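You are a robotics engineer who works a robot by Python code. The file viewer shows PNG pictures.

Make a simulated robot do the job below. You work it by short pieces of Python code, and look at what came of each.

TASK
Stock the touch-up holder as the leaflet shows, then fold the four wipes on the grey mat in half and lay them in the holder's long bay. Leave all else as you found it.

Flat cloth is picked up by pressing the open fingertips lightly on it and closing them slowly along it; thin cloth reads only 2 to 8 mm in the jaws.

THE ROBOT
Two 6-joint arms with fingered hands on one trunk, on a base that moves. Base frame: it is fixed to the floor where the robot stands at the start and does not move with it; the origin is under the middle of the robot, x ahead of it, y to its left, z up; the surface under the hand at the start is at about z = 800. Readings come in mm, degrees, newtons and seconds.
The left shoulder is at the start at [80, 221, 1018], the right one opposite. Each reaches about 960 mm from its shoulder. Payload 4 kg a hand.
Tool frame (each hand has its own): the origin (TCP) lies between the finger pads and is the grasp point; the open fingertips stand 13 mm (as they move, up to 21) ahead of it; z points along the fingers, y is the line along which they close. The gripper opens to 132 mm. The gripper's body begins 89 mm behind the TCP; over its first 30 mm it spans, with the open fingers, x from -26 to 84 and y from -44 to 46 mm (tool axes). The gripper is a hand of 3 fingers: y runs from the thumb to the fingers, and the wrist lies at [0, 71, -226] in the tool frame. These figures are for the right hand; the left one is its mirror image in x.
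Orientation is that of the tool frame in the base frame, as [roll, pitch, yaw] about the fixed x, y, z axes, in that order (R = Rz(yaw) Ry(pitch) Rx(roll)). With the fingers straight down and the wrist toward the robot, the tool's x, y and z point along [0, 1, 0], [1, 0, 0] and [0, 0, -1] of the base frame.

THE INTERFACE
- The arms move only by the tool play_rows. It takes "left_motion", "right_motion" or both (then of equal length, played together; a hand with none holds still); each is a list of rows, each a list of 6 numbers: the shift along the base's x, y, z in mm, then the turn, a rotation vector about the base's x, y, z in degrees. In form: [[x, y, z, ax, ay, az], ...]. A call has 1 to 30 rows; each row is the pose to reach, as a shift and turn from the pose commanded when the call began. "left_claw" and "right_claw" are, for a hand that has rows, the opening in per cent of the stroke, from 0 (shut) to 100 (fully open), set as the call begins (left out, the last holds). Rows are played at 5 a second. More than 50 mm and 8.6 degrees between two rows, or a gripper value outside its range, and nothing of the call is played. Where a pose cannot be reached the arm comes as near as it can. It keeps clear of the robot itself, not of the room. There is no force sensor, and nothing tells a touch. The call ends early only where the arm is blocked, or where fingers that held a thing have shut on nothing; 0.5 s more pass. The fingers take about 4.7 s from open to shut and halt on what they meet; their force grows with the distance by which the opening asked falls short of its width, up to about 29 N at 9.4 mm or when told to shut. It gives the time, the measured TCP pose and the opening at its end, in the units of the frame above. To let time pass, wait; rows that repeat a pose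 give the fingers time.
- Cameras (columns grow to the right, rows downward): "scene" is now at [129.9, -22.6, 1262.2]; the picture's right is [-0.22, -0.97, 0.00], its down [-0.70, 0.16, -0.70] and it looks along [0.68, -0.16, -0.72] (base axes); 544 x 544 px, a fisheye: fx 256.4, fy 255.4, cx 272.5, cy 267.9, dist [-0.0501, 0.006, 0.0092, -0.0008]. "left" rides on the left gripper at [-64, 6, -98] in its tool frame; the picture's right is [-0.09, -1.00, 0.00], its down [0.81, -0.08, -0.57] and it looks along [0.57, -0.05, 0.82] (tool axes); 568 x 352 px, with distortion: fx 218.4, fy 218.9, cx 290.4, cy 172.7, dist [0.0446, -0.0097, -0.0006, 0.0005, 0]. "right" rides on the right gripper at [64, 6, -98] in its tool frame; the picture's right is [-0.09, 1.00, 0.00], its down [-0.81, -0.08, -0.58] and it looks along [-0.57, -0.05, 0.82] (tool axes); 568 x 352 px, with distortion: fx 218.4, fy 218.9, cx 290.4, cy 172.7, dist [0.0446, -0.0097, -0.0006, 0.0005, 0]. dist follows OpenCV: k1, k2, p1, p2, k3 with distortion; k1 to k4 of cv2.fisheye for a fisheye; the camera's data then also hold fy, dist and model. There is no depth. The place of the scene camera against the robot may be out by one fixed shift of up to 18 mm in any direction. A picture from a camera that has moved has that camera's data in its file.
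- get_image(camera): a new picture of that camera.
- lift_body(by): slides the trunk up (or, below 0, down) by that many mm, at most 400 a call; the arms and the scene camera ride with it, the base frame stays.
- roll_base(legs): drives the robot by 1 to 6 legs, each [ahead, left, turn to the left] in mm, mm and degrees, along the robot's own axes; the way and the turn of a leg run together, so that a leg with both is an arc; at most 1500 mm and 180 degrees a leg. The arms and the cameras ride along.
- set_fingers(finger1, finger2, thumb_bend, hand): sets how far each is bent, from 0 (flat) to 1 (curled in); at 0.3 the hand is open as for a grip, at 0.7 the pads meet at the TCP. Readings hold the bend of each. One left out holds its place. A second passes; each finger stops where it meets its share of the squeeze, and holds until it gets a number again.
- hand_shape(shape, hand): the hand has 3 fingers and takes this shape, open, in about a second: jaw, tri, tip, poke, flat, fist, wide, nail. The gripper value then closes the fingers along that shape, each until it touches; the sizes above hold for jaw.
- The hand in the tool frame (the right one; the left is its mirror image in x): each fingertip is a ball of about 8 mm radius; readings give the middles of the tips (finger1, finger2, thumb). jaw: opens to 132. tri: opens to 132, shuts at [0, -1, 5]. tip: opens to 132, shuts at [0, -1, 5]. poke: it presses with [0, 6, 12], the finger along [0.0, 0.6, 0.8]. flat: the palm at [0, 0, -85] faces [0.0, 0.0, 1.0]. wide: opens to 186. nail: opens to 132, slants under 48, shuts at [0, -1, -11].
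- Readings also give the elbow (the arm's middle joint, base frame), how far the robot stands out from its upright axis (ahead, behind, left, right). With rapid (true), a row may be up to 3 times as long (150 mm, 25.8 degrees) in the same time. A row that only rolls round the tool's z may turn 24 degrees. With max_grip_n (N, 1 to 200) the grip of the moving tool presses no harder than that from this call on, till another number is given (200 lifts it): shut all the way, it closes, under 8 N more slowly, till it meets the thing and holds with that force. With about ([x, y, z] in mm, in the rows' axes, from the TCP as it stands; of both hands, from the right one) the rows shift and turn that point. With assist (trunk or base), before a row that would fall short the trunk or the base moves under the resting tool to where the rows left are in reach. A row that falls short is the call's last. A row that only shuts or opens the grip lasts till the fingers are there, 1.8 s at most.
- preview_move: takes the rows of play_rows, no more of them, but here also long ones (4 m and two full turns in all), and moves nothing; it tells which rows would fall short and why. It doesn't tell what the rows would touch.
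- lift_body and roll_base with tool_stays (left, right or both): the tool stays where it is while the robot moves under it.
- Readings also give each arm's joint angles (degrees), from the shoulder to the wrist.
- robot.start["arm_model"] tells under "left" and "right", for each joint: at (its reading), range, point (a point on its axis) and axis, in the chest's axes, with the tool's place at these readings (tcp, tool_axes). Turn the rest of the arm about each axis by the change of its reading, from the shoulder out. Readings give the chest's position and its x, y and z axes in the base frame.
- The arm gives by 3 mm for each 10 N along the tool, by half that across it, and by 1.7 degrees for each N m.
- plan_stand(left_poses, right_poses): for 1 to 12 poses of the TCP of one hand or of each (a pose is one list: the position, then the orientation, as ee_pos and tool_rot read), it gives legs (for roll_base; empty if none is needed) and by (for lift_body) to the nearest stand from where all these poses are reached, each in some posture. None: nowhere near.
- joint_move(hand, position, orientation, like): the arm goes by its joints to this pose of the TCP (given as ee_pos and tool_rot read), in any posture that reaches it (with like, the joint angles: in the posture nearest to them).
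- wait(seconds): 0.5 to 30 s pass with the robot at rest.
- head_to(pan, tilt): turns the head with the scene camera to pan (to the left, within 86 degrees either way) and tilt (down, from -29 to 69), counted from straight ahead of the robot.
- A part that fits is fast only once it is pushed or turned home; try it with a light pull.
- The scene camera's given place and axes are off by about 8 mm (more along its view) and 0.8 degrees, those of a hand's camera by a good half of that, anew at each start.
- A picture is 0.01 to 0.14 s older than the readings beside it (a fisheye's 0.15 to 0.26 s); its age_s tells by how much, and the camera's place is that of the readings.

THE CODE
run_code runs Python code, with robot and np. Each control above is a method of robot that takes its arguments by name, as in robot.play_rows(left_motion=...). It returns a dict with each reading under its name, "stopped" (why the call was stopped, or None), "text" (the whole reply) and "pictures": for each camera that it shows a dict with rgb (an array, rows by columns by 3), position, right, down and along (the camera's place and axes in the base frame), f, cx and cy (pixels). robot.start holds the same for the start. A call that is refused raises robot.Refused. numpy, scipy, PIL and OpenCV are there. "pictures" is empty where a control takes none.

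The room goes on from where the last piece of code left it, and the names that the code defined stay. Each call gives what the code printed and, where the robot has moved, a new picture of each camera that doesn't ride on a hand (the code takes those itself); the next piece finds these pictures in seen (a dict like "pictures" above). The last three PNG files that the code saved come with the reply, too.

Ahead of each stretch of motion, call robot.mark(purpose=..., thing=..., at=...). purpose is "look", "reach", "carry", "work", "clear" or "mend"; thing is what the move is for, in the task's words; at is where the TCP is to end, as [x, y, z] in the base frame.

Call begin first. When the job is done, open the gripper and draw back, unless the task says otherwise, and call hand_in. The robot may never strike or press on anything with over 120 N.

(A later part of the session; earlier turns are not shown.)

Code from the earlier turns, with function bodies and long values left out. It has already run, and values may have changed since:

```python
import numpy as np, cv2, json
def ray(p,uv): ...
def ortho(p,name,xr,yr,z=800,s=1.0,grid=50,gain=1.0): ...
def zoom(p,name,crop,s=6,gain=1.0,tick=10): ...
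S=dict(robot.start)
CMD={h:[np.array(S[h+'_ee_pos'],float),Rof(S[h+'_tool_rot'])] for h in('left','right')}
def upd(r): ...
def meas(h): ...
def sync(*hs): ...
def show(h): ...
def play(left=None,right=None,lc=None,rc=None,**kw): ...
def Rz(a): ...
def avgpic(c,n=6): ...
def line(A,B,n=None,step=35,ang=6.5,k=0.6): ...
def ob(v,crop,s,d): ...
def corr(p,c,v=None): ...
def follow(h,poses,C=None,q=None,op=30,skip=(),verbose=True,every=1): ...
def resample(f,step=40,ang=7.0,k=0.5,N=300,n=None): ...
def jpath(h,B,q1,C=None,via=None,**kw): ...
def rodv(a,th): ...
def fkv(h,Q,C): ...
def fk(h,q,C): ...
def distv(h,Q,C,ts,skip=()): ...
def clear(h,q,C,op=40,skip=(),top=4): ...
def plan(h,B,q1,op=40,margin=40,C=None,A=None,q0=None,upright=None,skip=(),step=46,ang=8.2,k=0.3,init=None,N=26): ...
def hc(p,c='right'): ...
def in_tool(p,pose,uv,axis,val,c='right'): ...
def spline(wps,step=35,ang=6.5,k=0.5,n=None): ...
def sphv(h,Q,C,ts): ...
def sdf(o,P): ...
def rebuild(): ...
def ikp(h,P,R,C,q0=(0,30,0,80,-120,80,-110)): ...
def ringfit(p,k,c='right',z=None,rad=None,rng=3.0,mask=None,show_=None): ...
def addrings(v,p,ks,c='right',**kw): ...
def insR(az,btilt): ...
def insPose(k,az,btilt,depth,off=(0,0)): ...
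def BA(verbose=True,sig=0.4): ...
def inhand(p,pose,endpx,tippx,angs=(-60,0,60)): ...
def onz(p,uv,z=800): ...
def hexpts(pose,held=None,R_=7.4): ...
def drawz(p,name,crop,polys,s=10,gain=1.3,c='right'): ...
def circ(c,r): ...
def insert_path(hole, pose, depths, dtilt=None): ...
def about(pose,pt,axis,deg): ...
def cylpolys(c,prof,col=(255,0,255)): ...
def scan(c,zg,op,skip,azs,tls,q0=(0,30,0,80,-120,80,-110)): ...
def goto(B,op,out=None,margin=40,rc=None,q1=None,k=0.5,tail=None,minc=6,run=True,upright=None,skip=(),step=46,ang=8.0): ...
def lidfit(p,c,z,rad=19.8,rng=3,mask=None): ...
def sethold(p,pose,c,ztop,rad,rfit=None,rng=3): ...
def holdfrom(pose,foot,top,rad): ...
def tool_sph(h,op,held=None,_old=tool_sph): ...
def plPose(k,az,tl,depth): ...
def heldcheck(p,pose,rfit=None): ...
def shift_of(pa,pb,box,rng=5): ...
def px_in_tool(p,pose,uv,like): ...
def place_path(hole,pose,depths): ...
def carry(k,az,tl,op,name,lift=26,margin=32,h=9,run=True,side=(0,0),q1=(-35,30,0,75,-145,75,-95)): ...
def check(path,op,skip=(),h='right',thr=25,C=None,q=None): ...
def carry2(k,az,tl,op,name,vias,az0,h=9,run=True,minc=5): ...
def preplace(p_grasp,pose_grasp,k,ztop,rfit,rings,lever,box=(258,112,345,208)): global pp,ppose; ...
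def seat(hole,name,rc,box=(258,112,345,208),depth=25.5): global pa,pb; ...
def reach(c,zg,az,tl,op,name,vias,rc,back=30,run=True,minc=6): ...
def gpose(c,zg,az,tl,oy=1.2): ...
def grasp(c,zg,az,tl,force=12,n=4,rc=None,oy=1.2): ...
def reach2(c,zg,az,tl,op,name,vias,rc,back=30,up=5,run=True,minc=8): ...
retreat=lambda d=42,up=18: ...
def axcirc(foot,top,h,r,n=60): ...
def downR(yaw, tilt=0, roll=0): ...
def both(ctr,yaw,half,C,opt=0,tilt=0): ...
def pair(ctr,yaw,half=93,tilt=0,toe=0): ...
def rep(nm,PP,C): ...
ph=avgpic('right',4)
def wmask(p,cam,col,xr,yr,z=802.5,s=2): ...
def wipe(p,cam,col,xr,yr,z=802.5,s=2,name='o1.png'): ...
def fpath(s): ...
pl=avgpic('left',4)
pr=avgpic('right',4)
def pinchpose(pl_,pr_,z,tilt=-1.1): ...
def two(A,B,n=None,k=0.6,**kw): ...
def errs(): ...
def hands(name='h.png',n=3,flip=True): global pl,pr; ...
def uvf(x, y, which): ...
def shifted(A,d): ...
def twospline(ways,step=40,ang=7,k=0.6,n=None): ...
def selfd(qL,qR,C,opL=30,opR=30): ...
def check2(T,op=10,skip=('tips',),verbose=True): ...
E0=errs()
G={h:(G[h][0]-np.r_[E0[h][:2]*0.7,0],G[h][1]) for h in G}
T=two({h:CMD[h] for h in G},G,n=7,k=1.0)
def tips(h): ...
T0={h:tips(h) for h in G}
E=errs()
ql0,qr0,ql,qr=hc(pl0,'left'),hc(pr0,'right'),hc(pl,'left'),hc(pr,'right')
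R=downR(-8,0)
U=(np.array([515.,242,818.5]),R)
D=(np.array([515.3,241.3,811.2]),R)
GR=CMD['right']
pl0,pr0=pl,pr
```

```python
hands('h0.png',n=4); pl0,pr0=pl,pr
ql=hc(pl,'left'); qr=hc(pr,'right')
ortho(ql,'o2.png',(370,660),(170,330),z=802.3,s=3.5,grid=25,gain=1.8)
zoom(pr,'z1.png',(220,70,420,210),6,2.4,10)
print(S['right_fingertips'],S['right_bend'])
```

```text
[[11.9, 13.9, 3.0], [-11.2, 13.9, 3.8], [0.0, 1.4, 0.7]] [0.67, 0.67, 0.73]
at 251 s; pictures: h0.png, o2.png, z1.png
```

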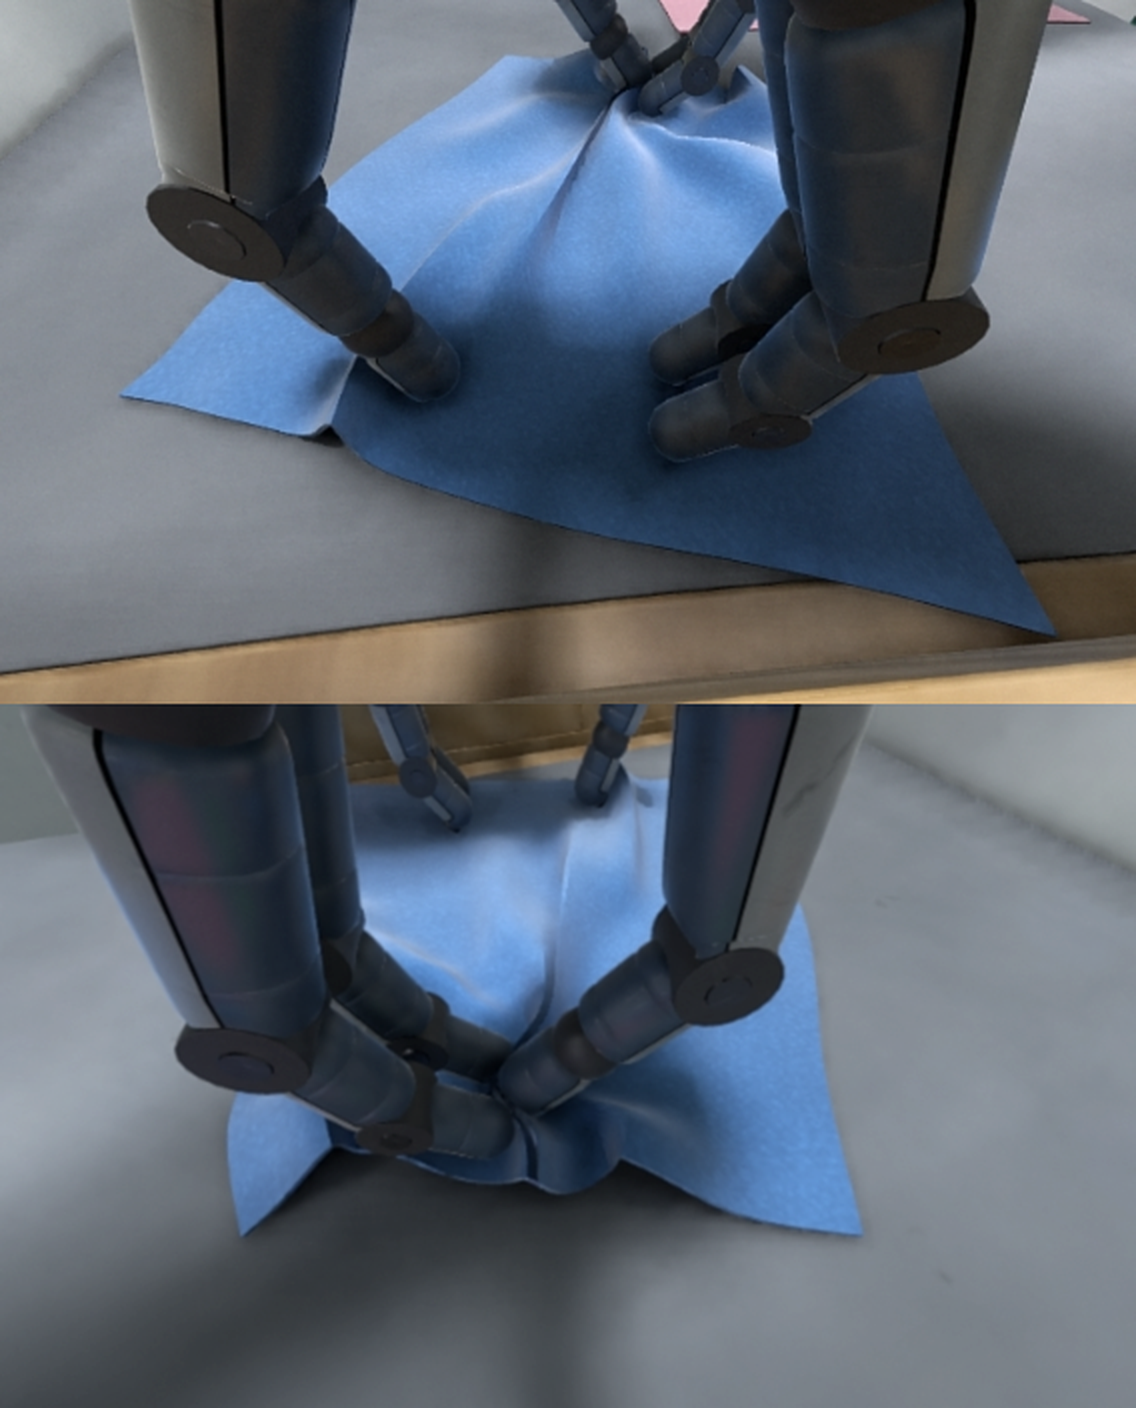

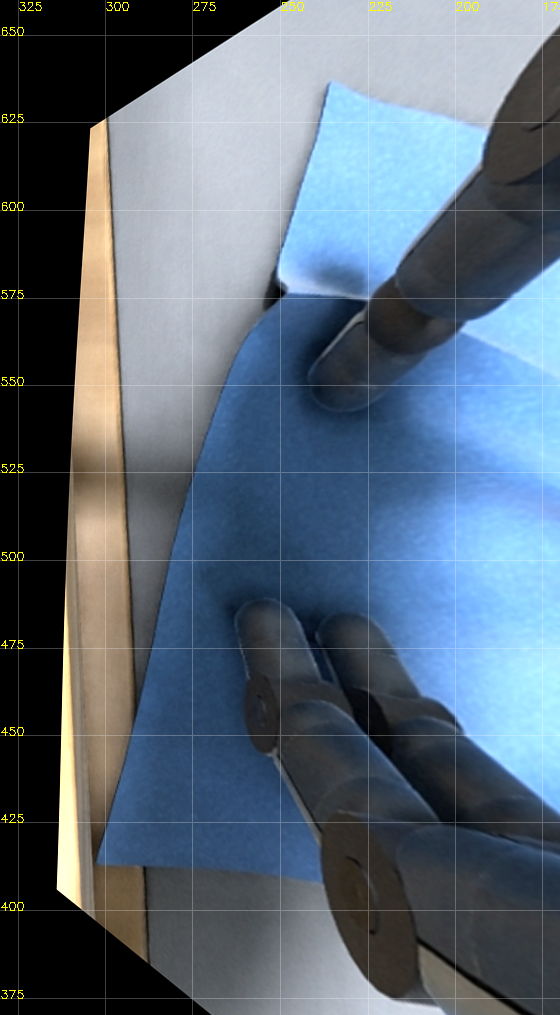

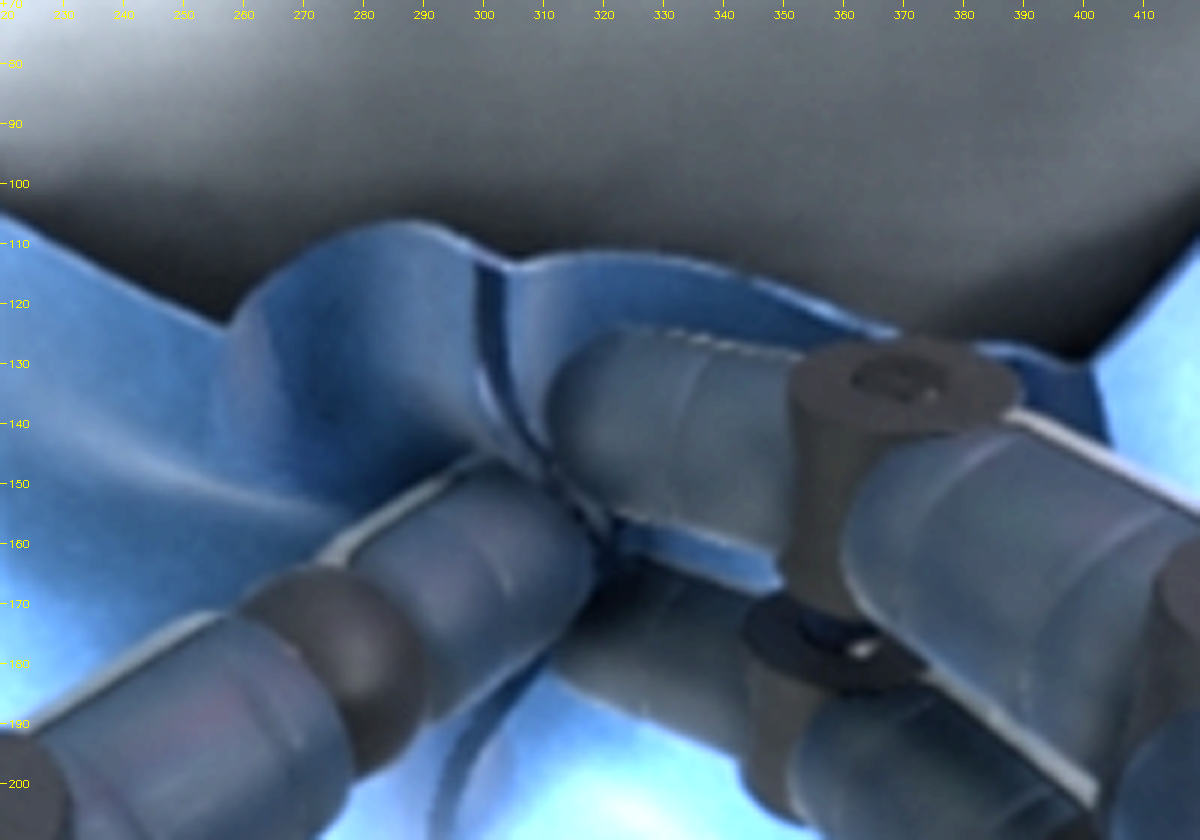

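```python
robot.mark(purpose='mend',thing='blue wipe',at=[528.,238.,812.])
R=downR(-8,0); D=(np.array([528.8,237.6,811.0]),R)
path=[(np.array([515.5,241.3,819]),R),(np.array([521.,239.8,824]),R),(np.array([528.,238,823]),R),(np.array([528.8,237.6,815.5]),R),D]
r=play(left=path); show('left'); print(tips('left'))
hands('h0.png',n=2); pl0,pr0=pl,pr
ortho(hc(pl,'left'),'o2.png',(370,660),(170,330),z=802.3,s=3.5,grid=25,gain=1.8)
robot.mark(purpose='work',thing='blue wipe',at=[528.,238.,812.])
r=play(left=[D],lc=0,max_grip_n=200); show('left'); print(tips('left'),S['left_fingertips'],S['left_bend'])
hands(n=2)
```

```text
left t 252.3 pos [527.5 237.9 814.9] rot [-179.7, 0.0, -97.9] open 51.8 | err [-1.3  0.3  3.9] [-0.  -0.3  0.1] q [-20.2, 4.4, 0.0, 90.4, -9.9, -55.6, -164.7] chest [-9.3, 171.0, 1420.5]
[[494.7 254.6 809.2]
 [491.6 230.4 809.7]
 [562.3 233.9 810.9]]
left t 256.0 pos [528.1 237.5 814.1] rot [179.9, -0.1, -97.8] open 9.4 | err [-0.7 -0.1  3.1] [-0.1  0.1  0.2] q [-20.1, 4.7, 0.0, 90.1, -9.7, -55.8, -164.8] chest [-8.9, 171.0, 1420.4]
[[509.9 251.4 811.6]
 [506.3 228.5 810. ]
 [514.7 239.6 819.2]] [[-11.3, 19.9, 2.5], [11.9, 20.4, 4.2], [-0.2, 13.6, -5.1]] [0.63, 0.63, 0.74]
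at 256 s; pictures: scene, h0.png, o2.png, h.png
```

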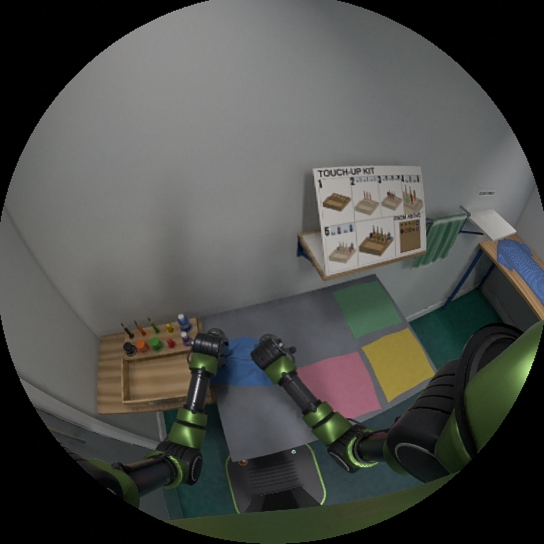

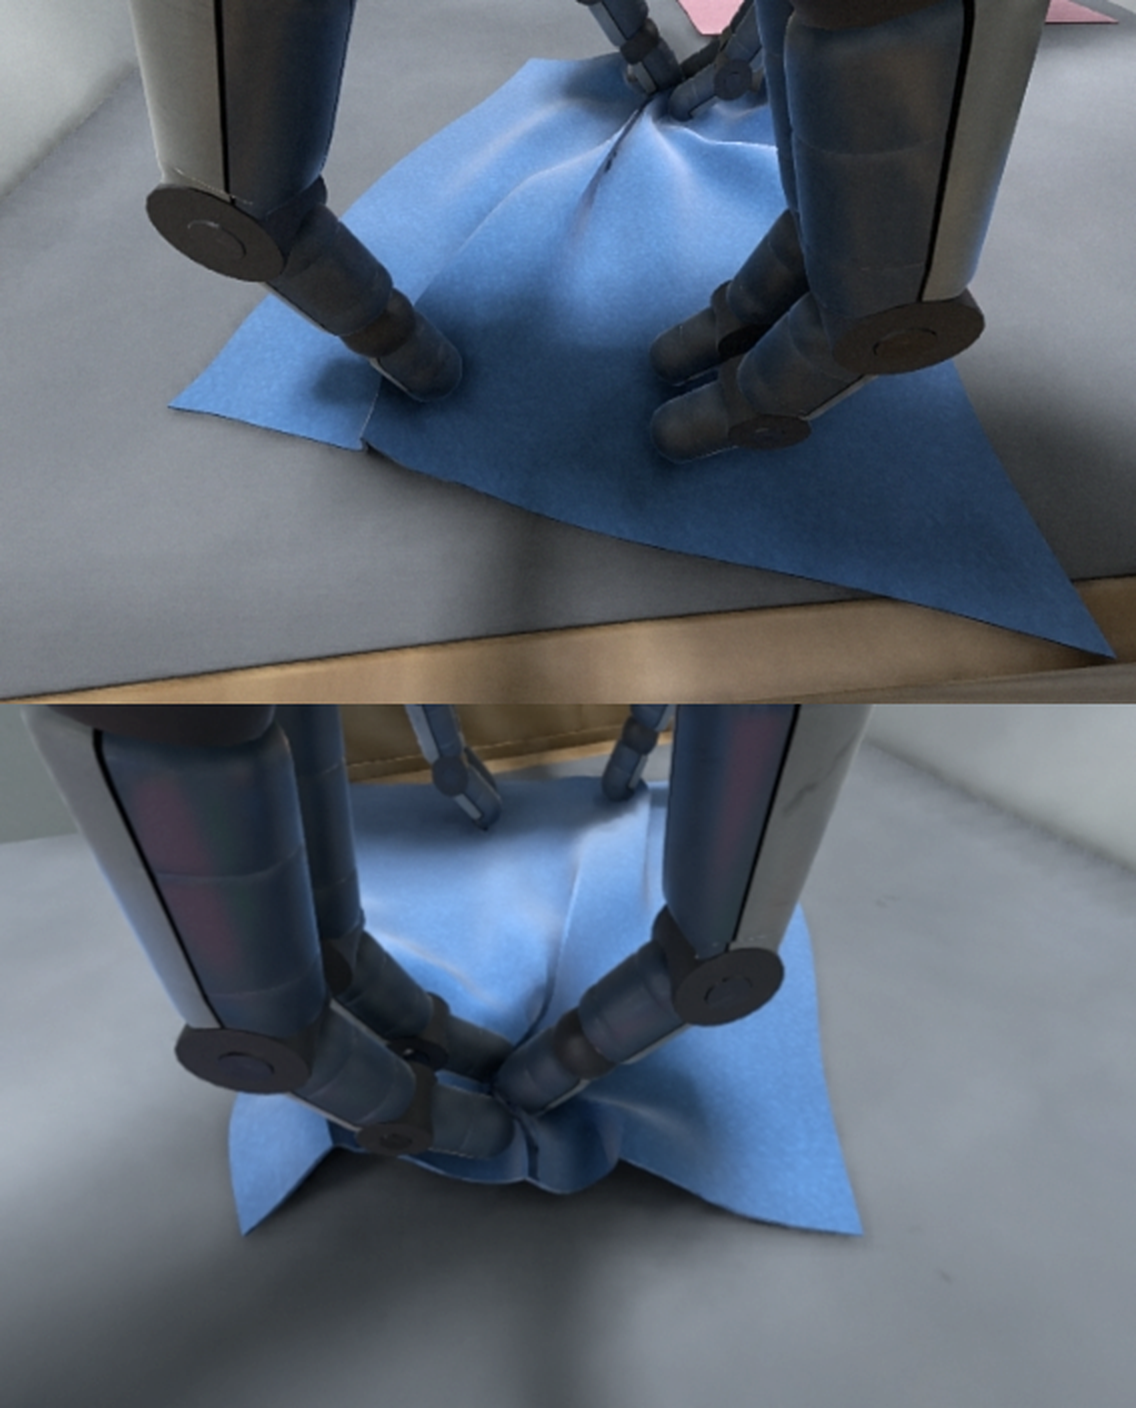

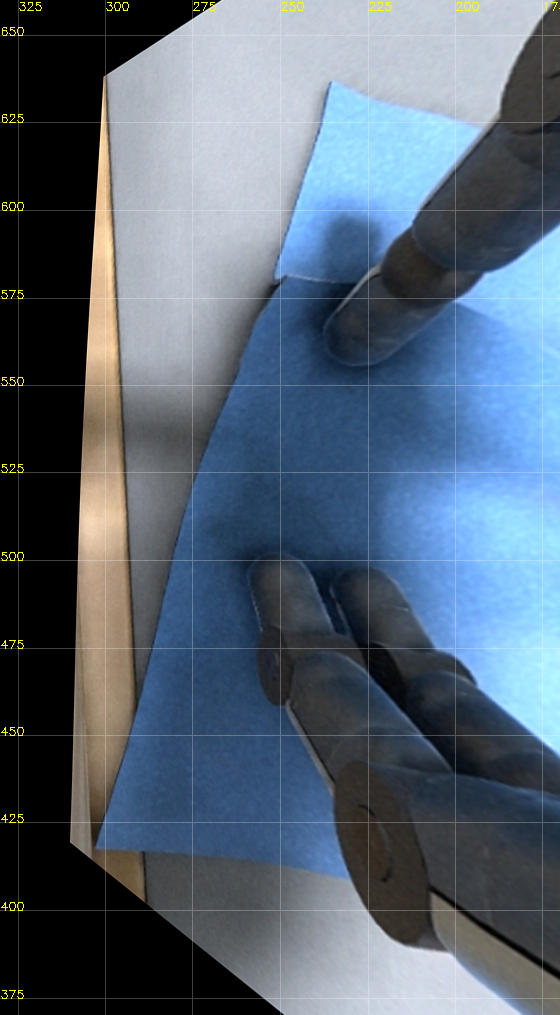

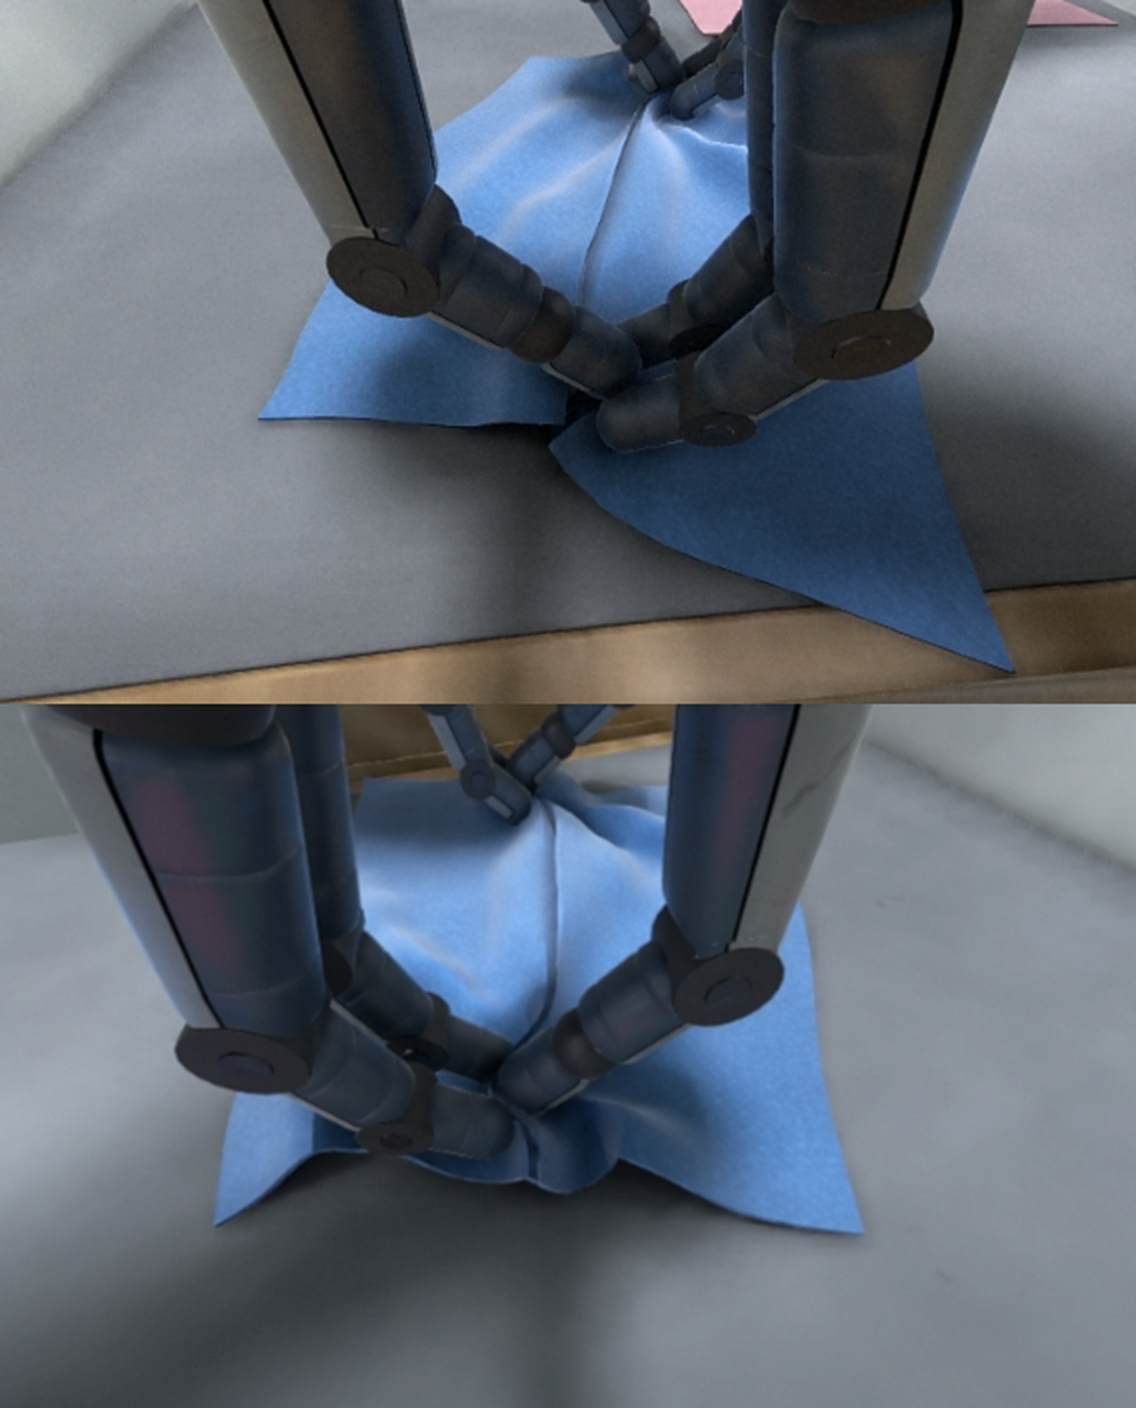

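```python
ql=hc(pl,'left'); print('FL',onz(ql,uvf(258,418,'left'),802.3),'NL',onz(ql,uvf(1014,671,'left'),802.3))
robot.mark(purpose='work',thing='blue wipe',at=[470.,70.,860.])
A={h:CMD[h] for h in('left','right')}
zs=[814.5,816.5,820,826,834,843,851,856]
T={h:[(np.r_[A[h][0][:2],z],A[h][1]) for z in zs] for h in A}
r=play(left=T['left'],right=T['right']); show('left'); show('right'); print(S['left_fingertips'],S['right_fingertips'])
hands(n=2)
```

```text
FL [[610.2 241.1 802.3]] NL [[439.8 304.  802.3]]
left t 258.2 pos [527.6 237.7 856.4] rot [-180.0, 0.0, -97.9] open 6.8 | err [-1.2  0.1  0.4] [-0.  -0.   0.1] q [-20.2, 4.7, 0.0, 97.2, -9.1, -62.8, -166.1] chest [-7.8, 171.0, 1420.3]
right t 258.2 pos [470.2  70.6 855.9] rot [-179.9, -0.1, -102.9] open 6.1 | err [-1.   0.4 -0.1] [-0.1  0.1  0.1] q [-22.8, -3.4, 0.0, 106.1, -23.5, -69.9, -143.0] chest [-7.8, 171.0, 1420.3]
[[-12.4, 19.4, 2.6], [12.0, 18.8, 4.1], [0.7, 13.0, -4.9]] [[11.9, 13.9, 3.0], [-11.2, 13.9, 3.8], [-0.5, 1.1, -0.2]]
at 258 s; pictures: scene, h.png
```

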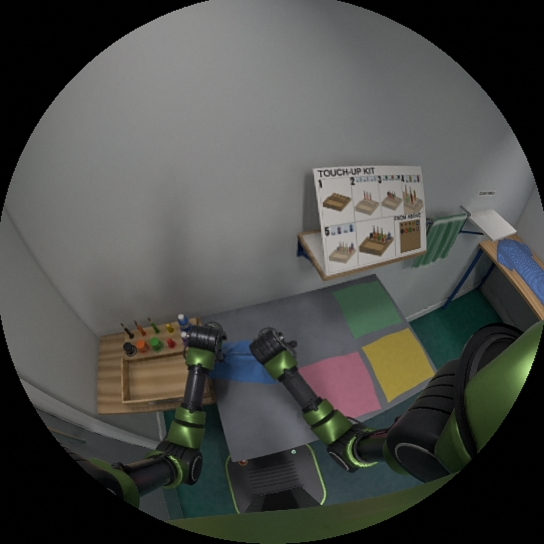

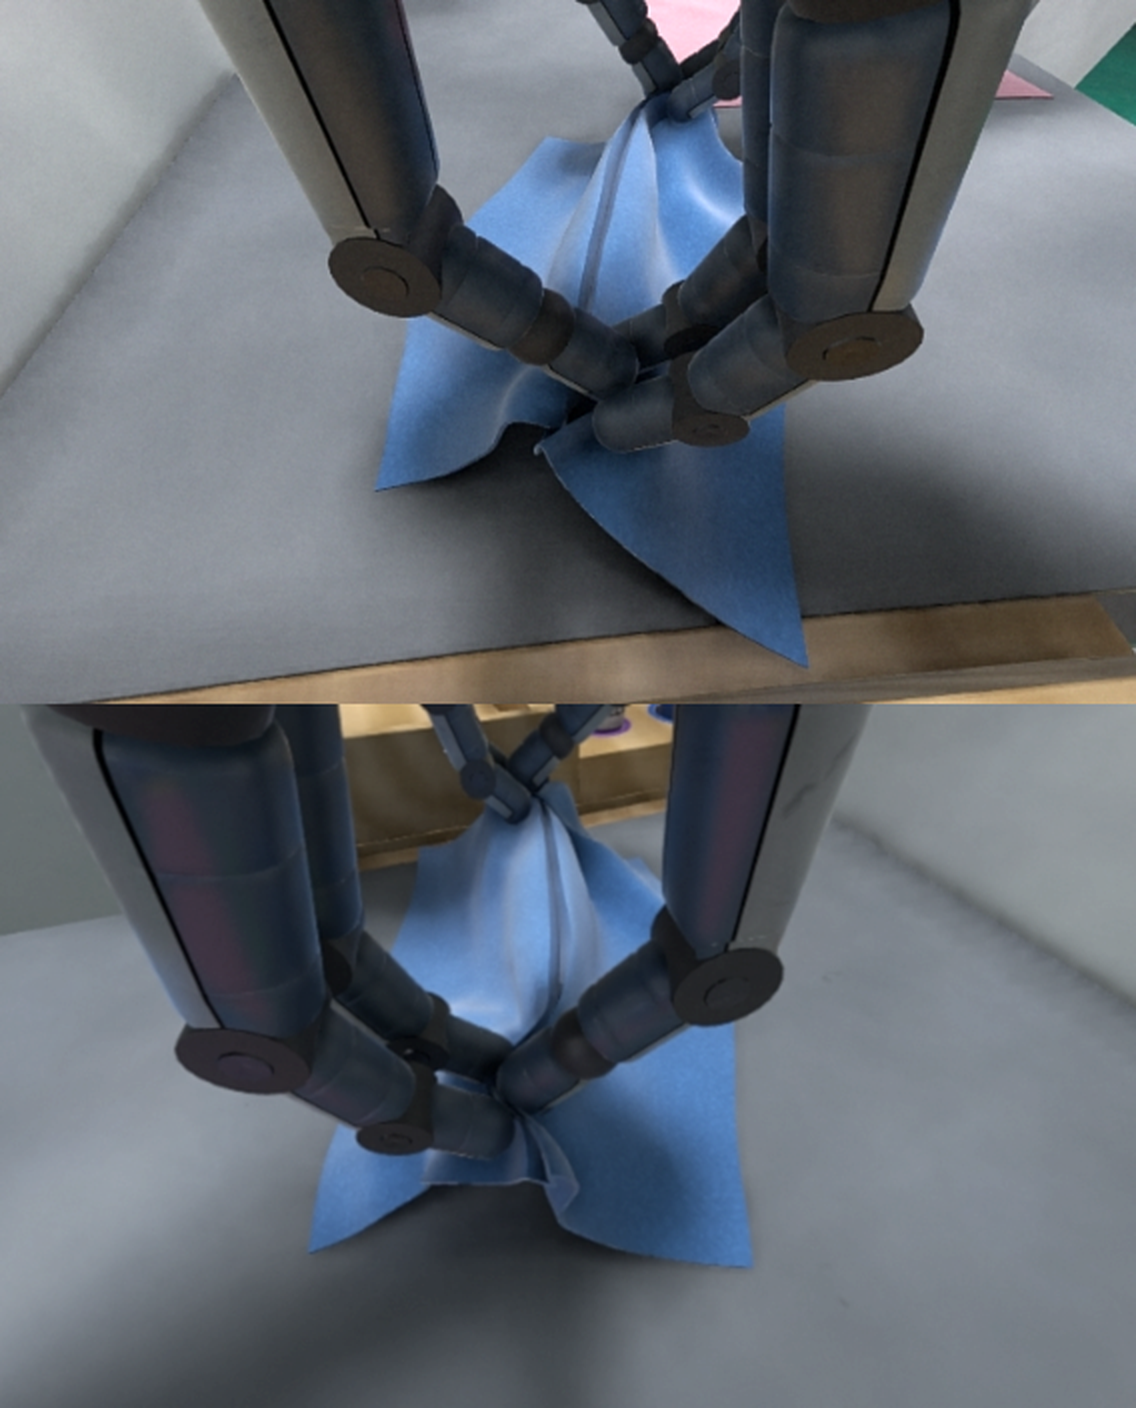

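```python
def pinchoff(h):
    t=np.array(S[h+'_fingertips']); return np.array([0,(t[:2,1].mean()+t[2,1])/2,0])
OFF={h:pinchoff(h) for h in('left','right')}
def pp_(h): return CMD[h][0]+CMD[h][1]@OFF[h]
SPAN=np.linalg.norm(pp_('left')-pp_('right')); print(OFF,pp_('left'),pp_('right'),SPAN)
def held(ctr,yaw,tilt=0,hy=(3,-2),span=None):
    span=span or SPAN; o={}
    for (h,s),y_ in zip((('left',1),('right',-1)),hy):
        R=downR(y_,tilt); o[h]=(np.array(ctr,float)+Rz(yaw)@[0,s*span/2,0]-R@OFF[h],R)
    return o
A={h:CMD[h] for h in('left','right')}; c0=(pp_('left')+pp_('right'))/2
T=twospline([A,held((c0[0]-2,c0[1]+2,915),-14.5,0,(-7,-11)),held((470,185,975),-7,0,(-2,-6)),held((440,235,997),1.8,0,(3,-2),SPAN+1)],step=26,k=0.8)
print(np.round([np.linalg.norm(a[0]+a[1]@OFF['left']-b[0]-b[1]@OFF['right']) for a,b in zip(T['left'],T['right'])],1))
robot.mark(purpose='work',thing='blue wipe',at=list(map(float,T['right'][-1][0])))
if check2(T): r=play(left=T['left'],right=T['right'])
show('left'); show('right'); hands(n=2); ps=avgpic('scene',4); zoom(ps,'z1.png',(120,280,320,430),6,1.5,10)
```

```text
{'left': array([ 0. , 16.1,  0. ]), 'right': array([0. , 7.5, 0. ])} [512.9 239.8 856. ] [463.9  71.9 856. ] 174.93344663279044
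[174.9 175.  175.1 175.6 176.7 178.2 179.3 179.1 178.  176.9 176.3 175.9]
left 12 rows; near: [] qmin [ -20.   -2.   98.  -11.  -89. -167.] qmax [ -13.    6.  130.   -9.  -64. -166.] ikerr 0.1
right 12 rows; near: [] qmin [ -33.   -3.  107.  -23.  -92. -154.] qmax [ -22.    5.  121.  -20.  -70. -144.] ikerr 0.0
self (41, 'wrist', 'wrist')
preview ok
left t 261.4 pos [452.4 324.5 997.8] rot [179.7, 0.1, -87.1] open 6.5 | err [-0.9  0.7  0.8] [ 0.1  0.3 -0.1] q [-12.6, -2.0, 0.0, 129.9, -10.1, -89.2, -167.7] chest [-8.2, 171.6, 1420.3]
right t 261.4 pos [449.7 147.5 996.9] rot [-179.9, -0.1, -92.1] open 6.1 | err [-0.6  0.7 -0.1] [-0.1 -0.1 -0.1] q [-33.3, 5.0, 0.0, 121.5, -21.8, -91.8, -152.5] chest [-8.2, 171.6, 1420.3]
at 261 s; pictures: scene, h.png, z1.png
```

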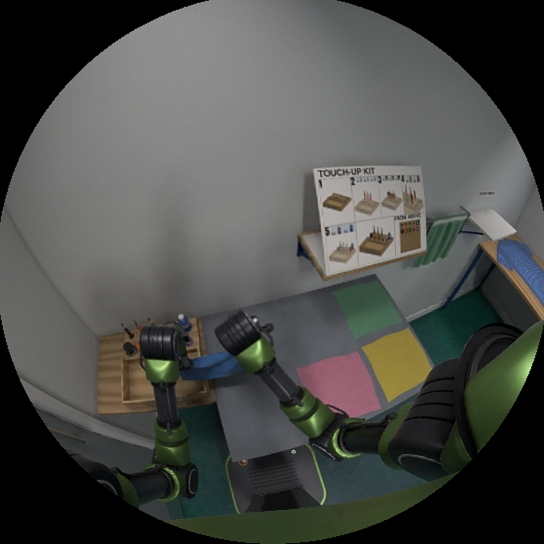

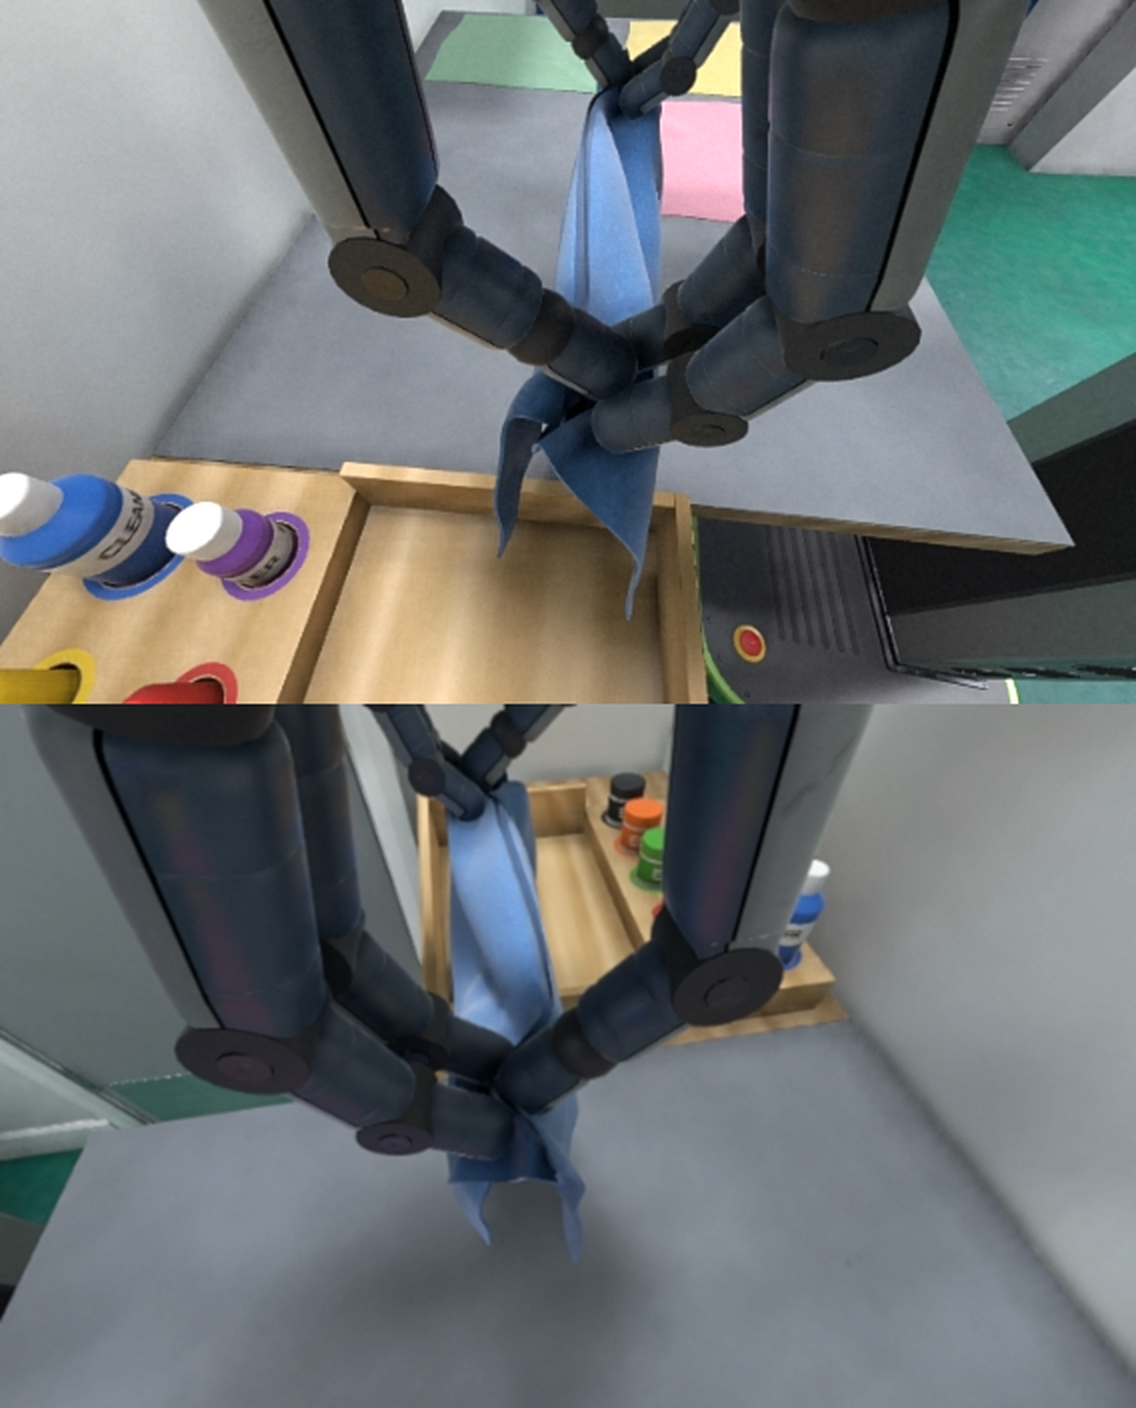

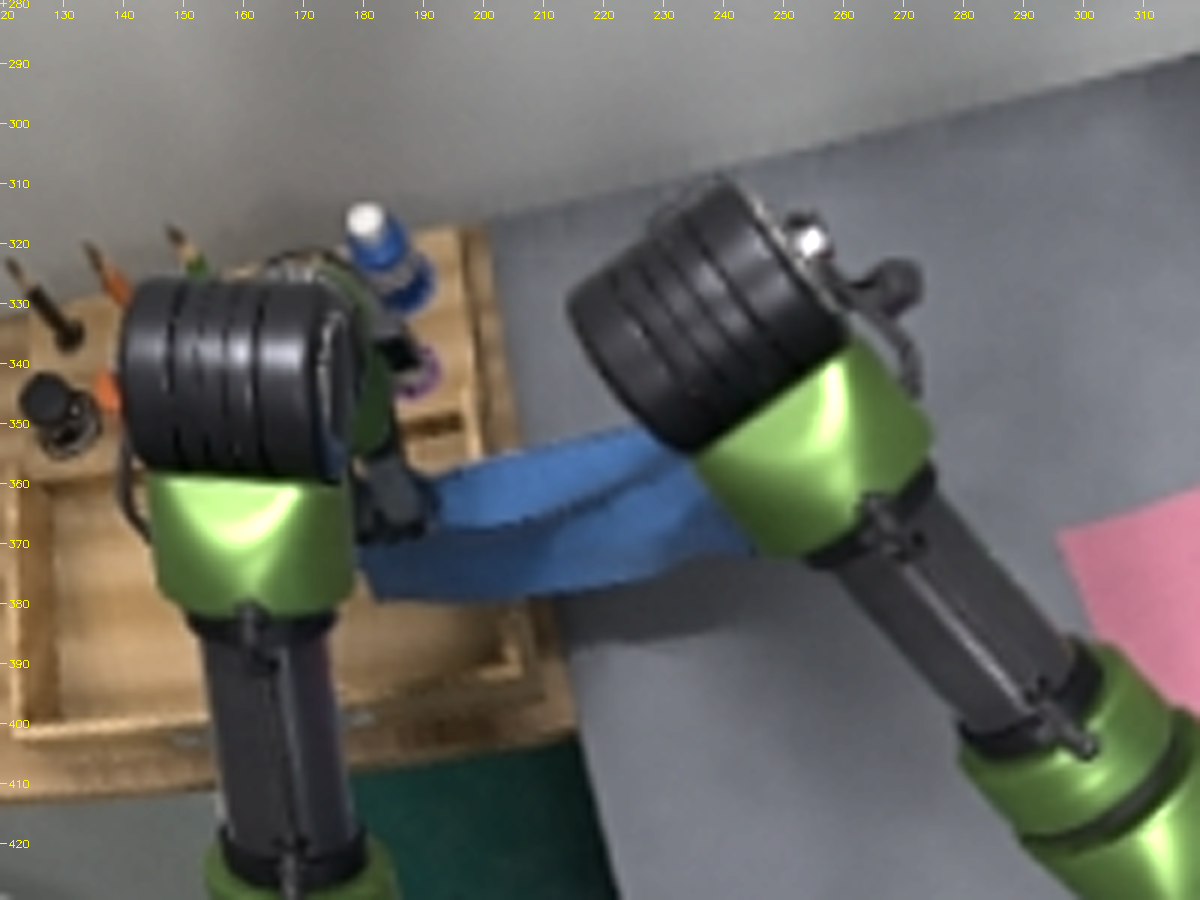

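```python
robot.mark(purpose='carry',thing='blue wipe',at=[500.,383.,822.])
r=upd(robot.roll_base(legs=[[0,233,0]])); sync(); show('left'); show('right'); print(S['robot x, y, heading'])
hands(n=3); ps=avgpic('scene',4); zoom(ps,'z1.png',(130,280,330,430),6,1.5,10)
print(pp_('left'),pp_('right'))
```

```text
left t 263.7 pos [453.6 556.  997. ] rot [-179.9, -0.1, -87.1] open 6.5 | err [0. 0. 0.] [0. 0. 0.] q [-12.6, -2.3, 0.0, 130.0, -10.1, -88.6, -167.5] chest [-6.8, 403.3, 1420.3]
right t 263.7 pos [450.1 378.7 997.5] rot [-179.9, -0.2, -92.0] open 6.1 | err [0. 0. 0.] [0. 0. 0.] q [-33.3, 4.9, 0.0, 121.8, -21.9, -91.9, -152.6] chest [-6.8, 403.3, 1420.3]
[-13.2, 401.7, -0.2]
[437.6 555.2 997. ] [442.6 379.  997.5]
at 264 s; pictures: scene, h.png, z1.png
```

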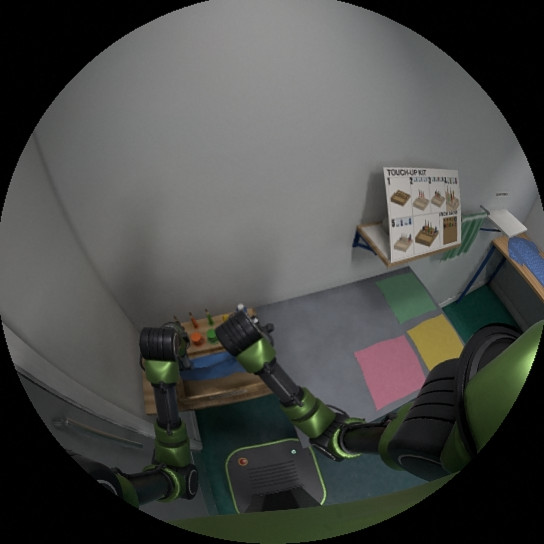

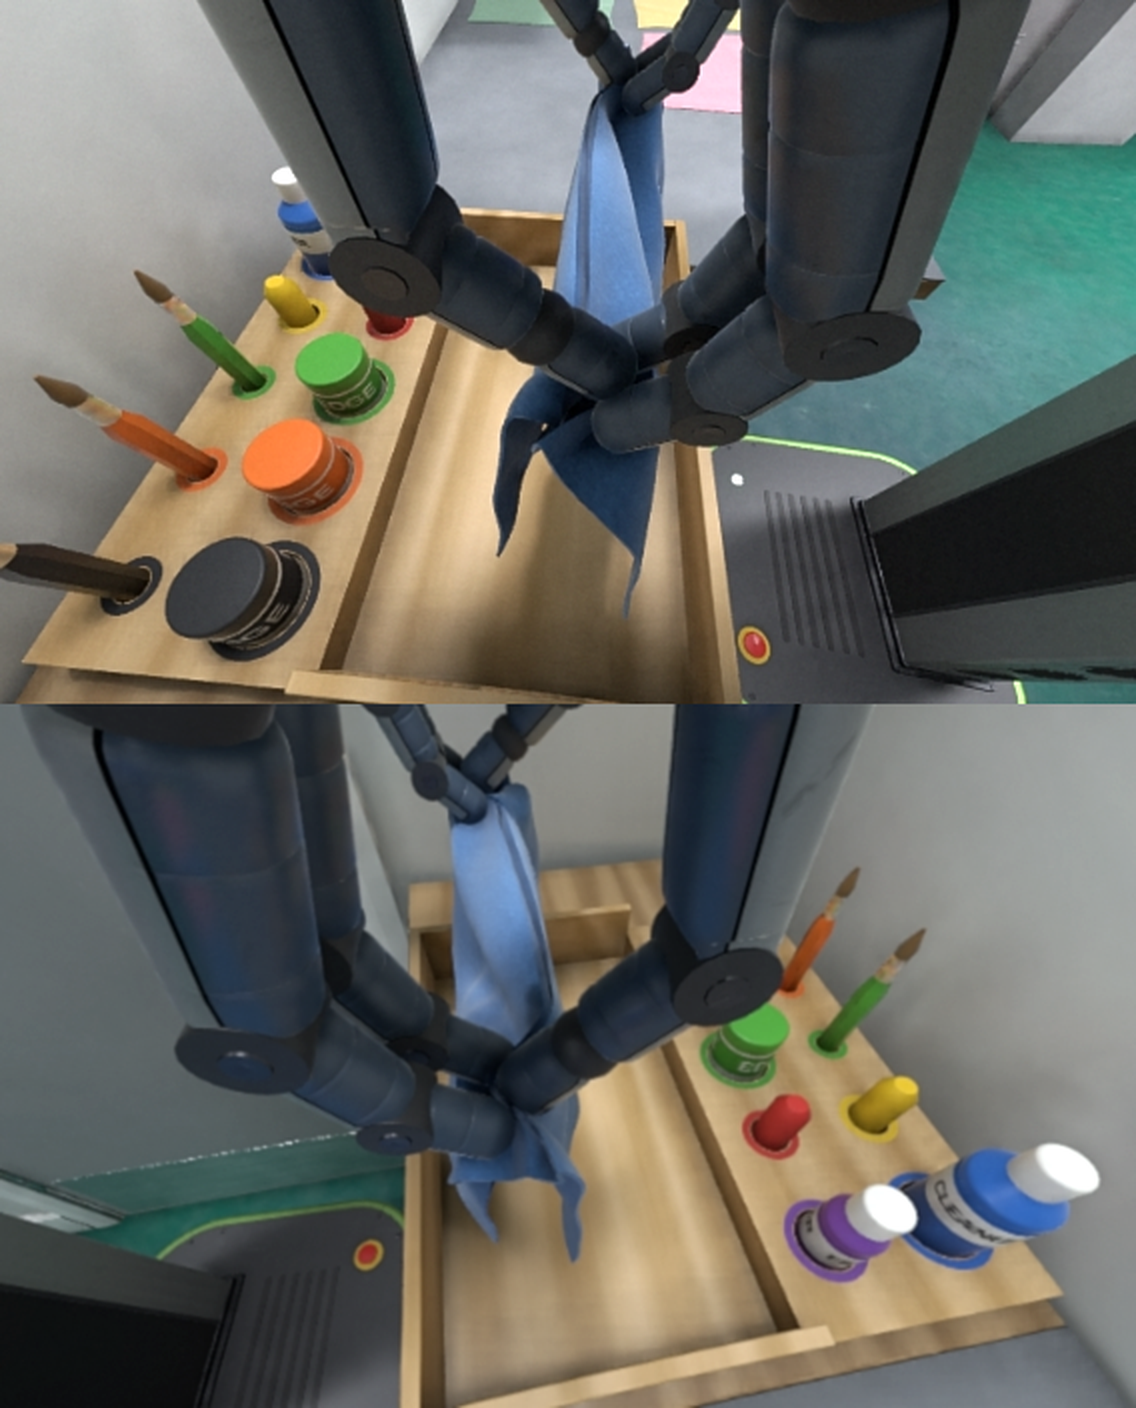

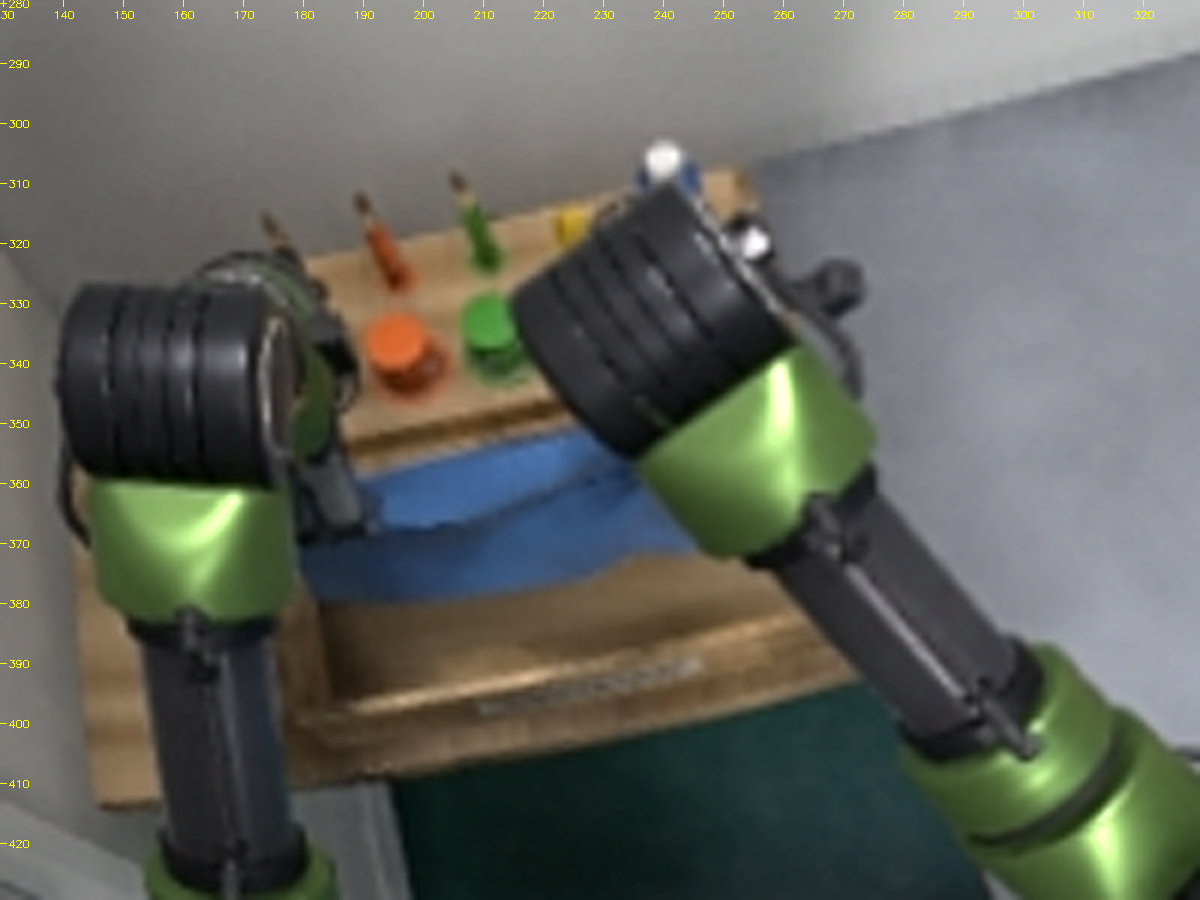

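```python
qr=hc(pr,'right'); ql=hc(pl,'left'); qh=hc(ph,'right')
def lineplane(q,a,b):
    n=np.cross(ray(q,a)[0],ray(q,b)[0]); n/=np.linalg.norm(n); return n,n@q['position']
def lineat(pls,y):
    A=np.array([[n[0],n[2]] for n,d in pls]); b=np.array([d-n[1]*y for n,d in pls]); return np.linalg.lstsq(A,b,rcond=None)[0]
P1=lineplane(qh,(44.3,278.2),(111,301.5)); P2=lineplane(qr,uvf(444,1250,'right'),uvf(446,1390,'right'))
print('front floor line',lineat([P1,P2],400),lineat([P1,P2],560))
print('block top edge',onz(qr,uvf(800,1325,'right'),835.7),onz(qr,uvf(672,1055,'right'),835.7),onz(ql,uvf(321,668,'left'),835.7))
for z in(796,800,804): print(z,'block foot',onz(qr,uvf(776,1330,'right'),z),onz(ql,uvf(341,668,'left'),z))
zoom(pr,'z1.png',(120,0,420,140),4,1.4,10)
```

```text
front floor line [389.1 819.3] [381.7 815.9]
block top edge [[572.9 320.8 835.7]] [[557.6 492.6 835.7]] [[555.1 632.6 835.7]]
796 block foot [[577.3 320.9 796. ]] [[561.3 633.2 796. ]]
800 block foot [[575.5 320.9 800. ]] [[559.7 633.  800. ]]
804 block foot [[573.8 320.8 804. ]] [[558.2 632.9 804. ]]
at 264 s; pictures: z1.png
```

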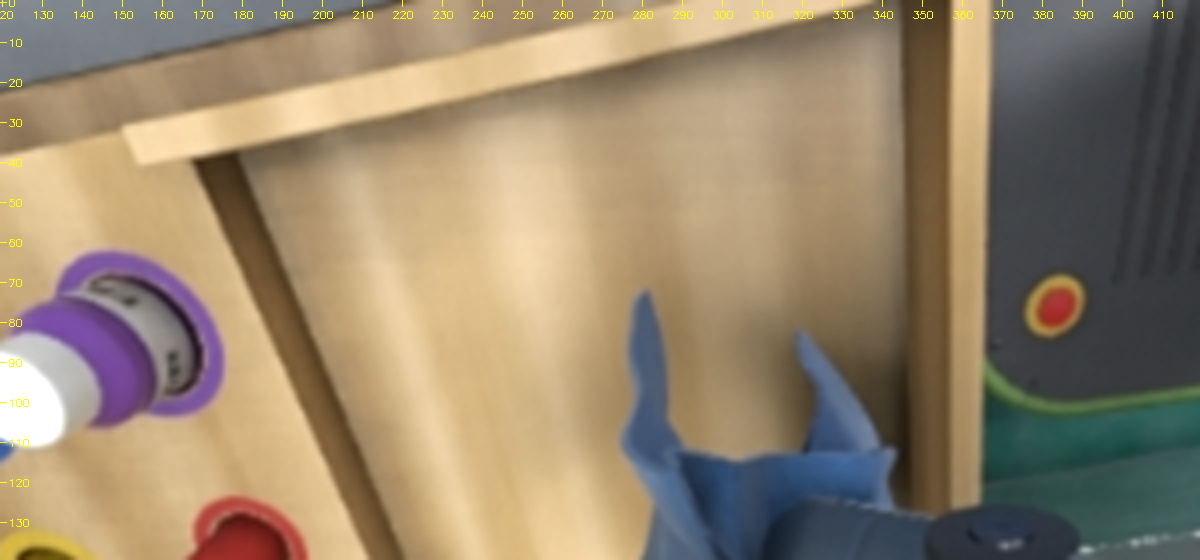

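```python
zoom(pr,'z1.png',(240,205,370,265),10,1.6,10); zoom(pl,'z2.png',(215,200,345,260),10,1.6,10); zoom(ph,'z3.png',(0,120,120,310),6,1.5,10)
```

```text
at 264 s; pictures: z1.png, z2.png, z3.png
```

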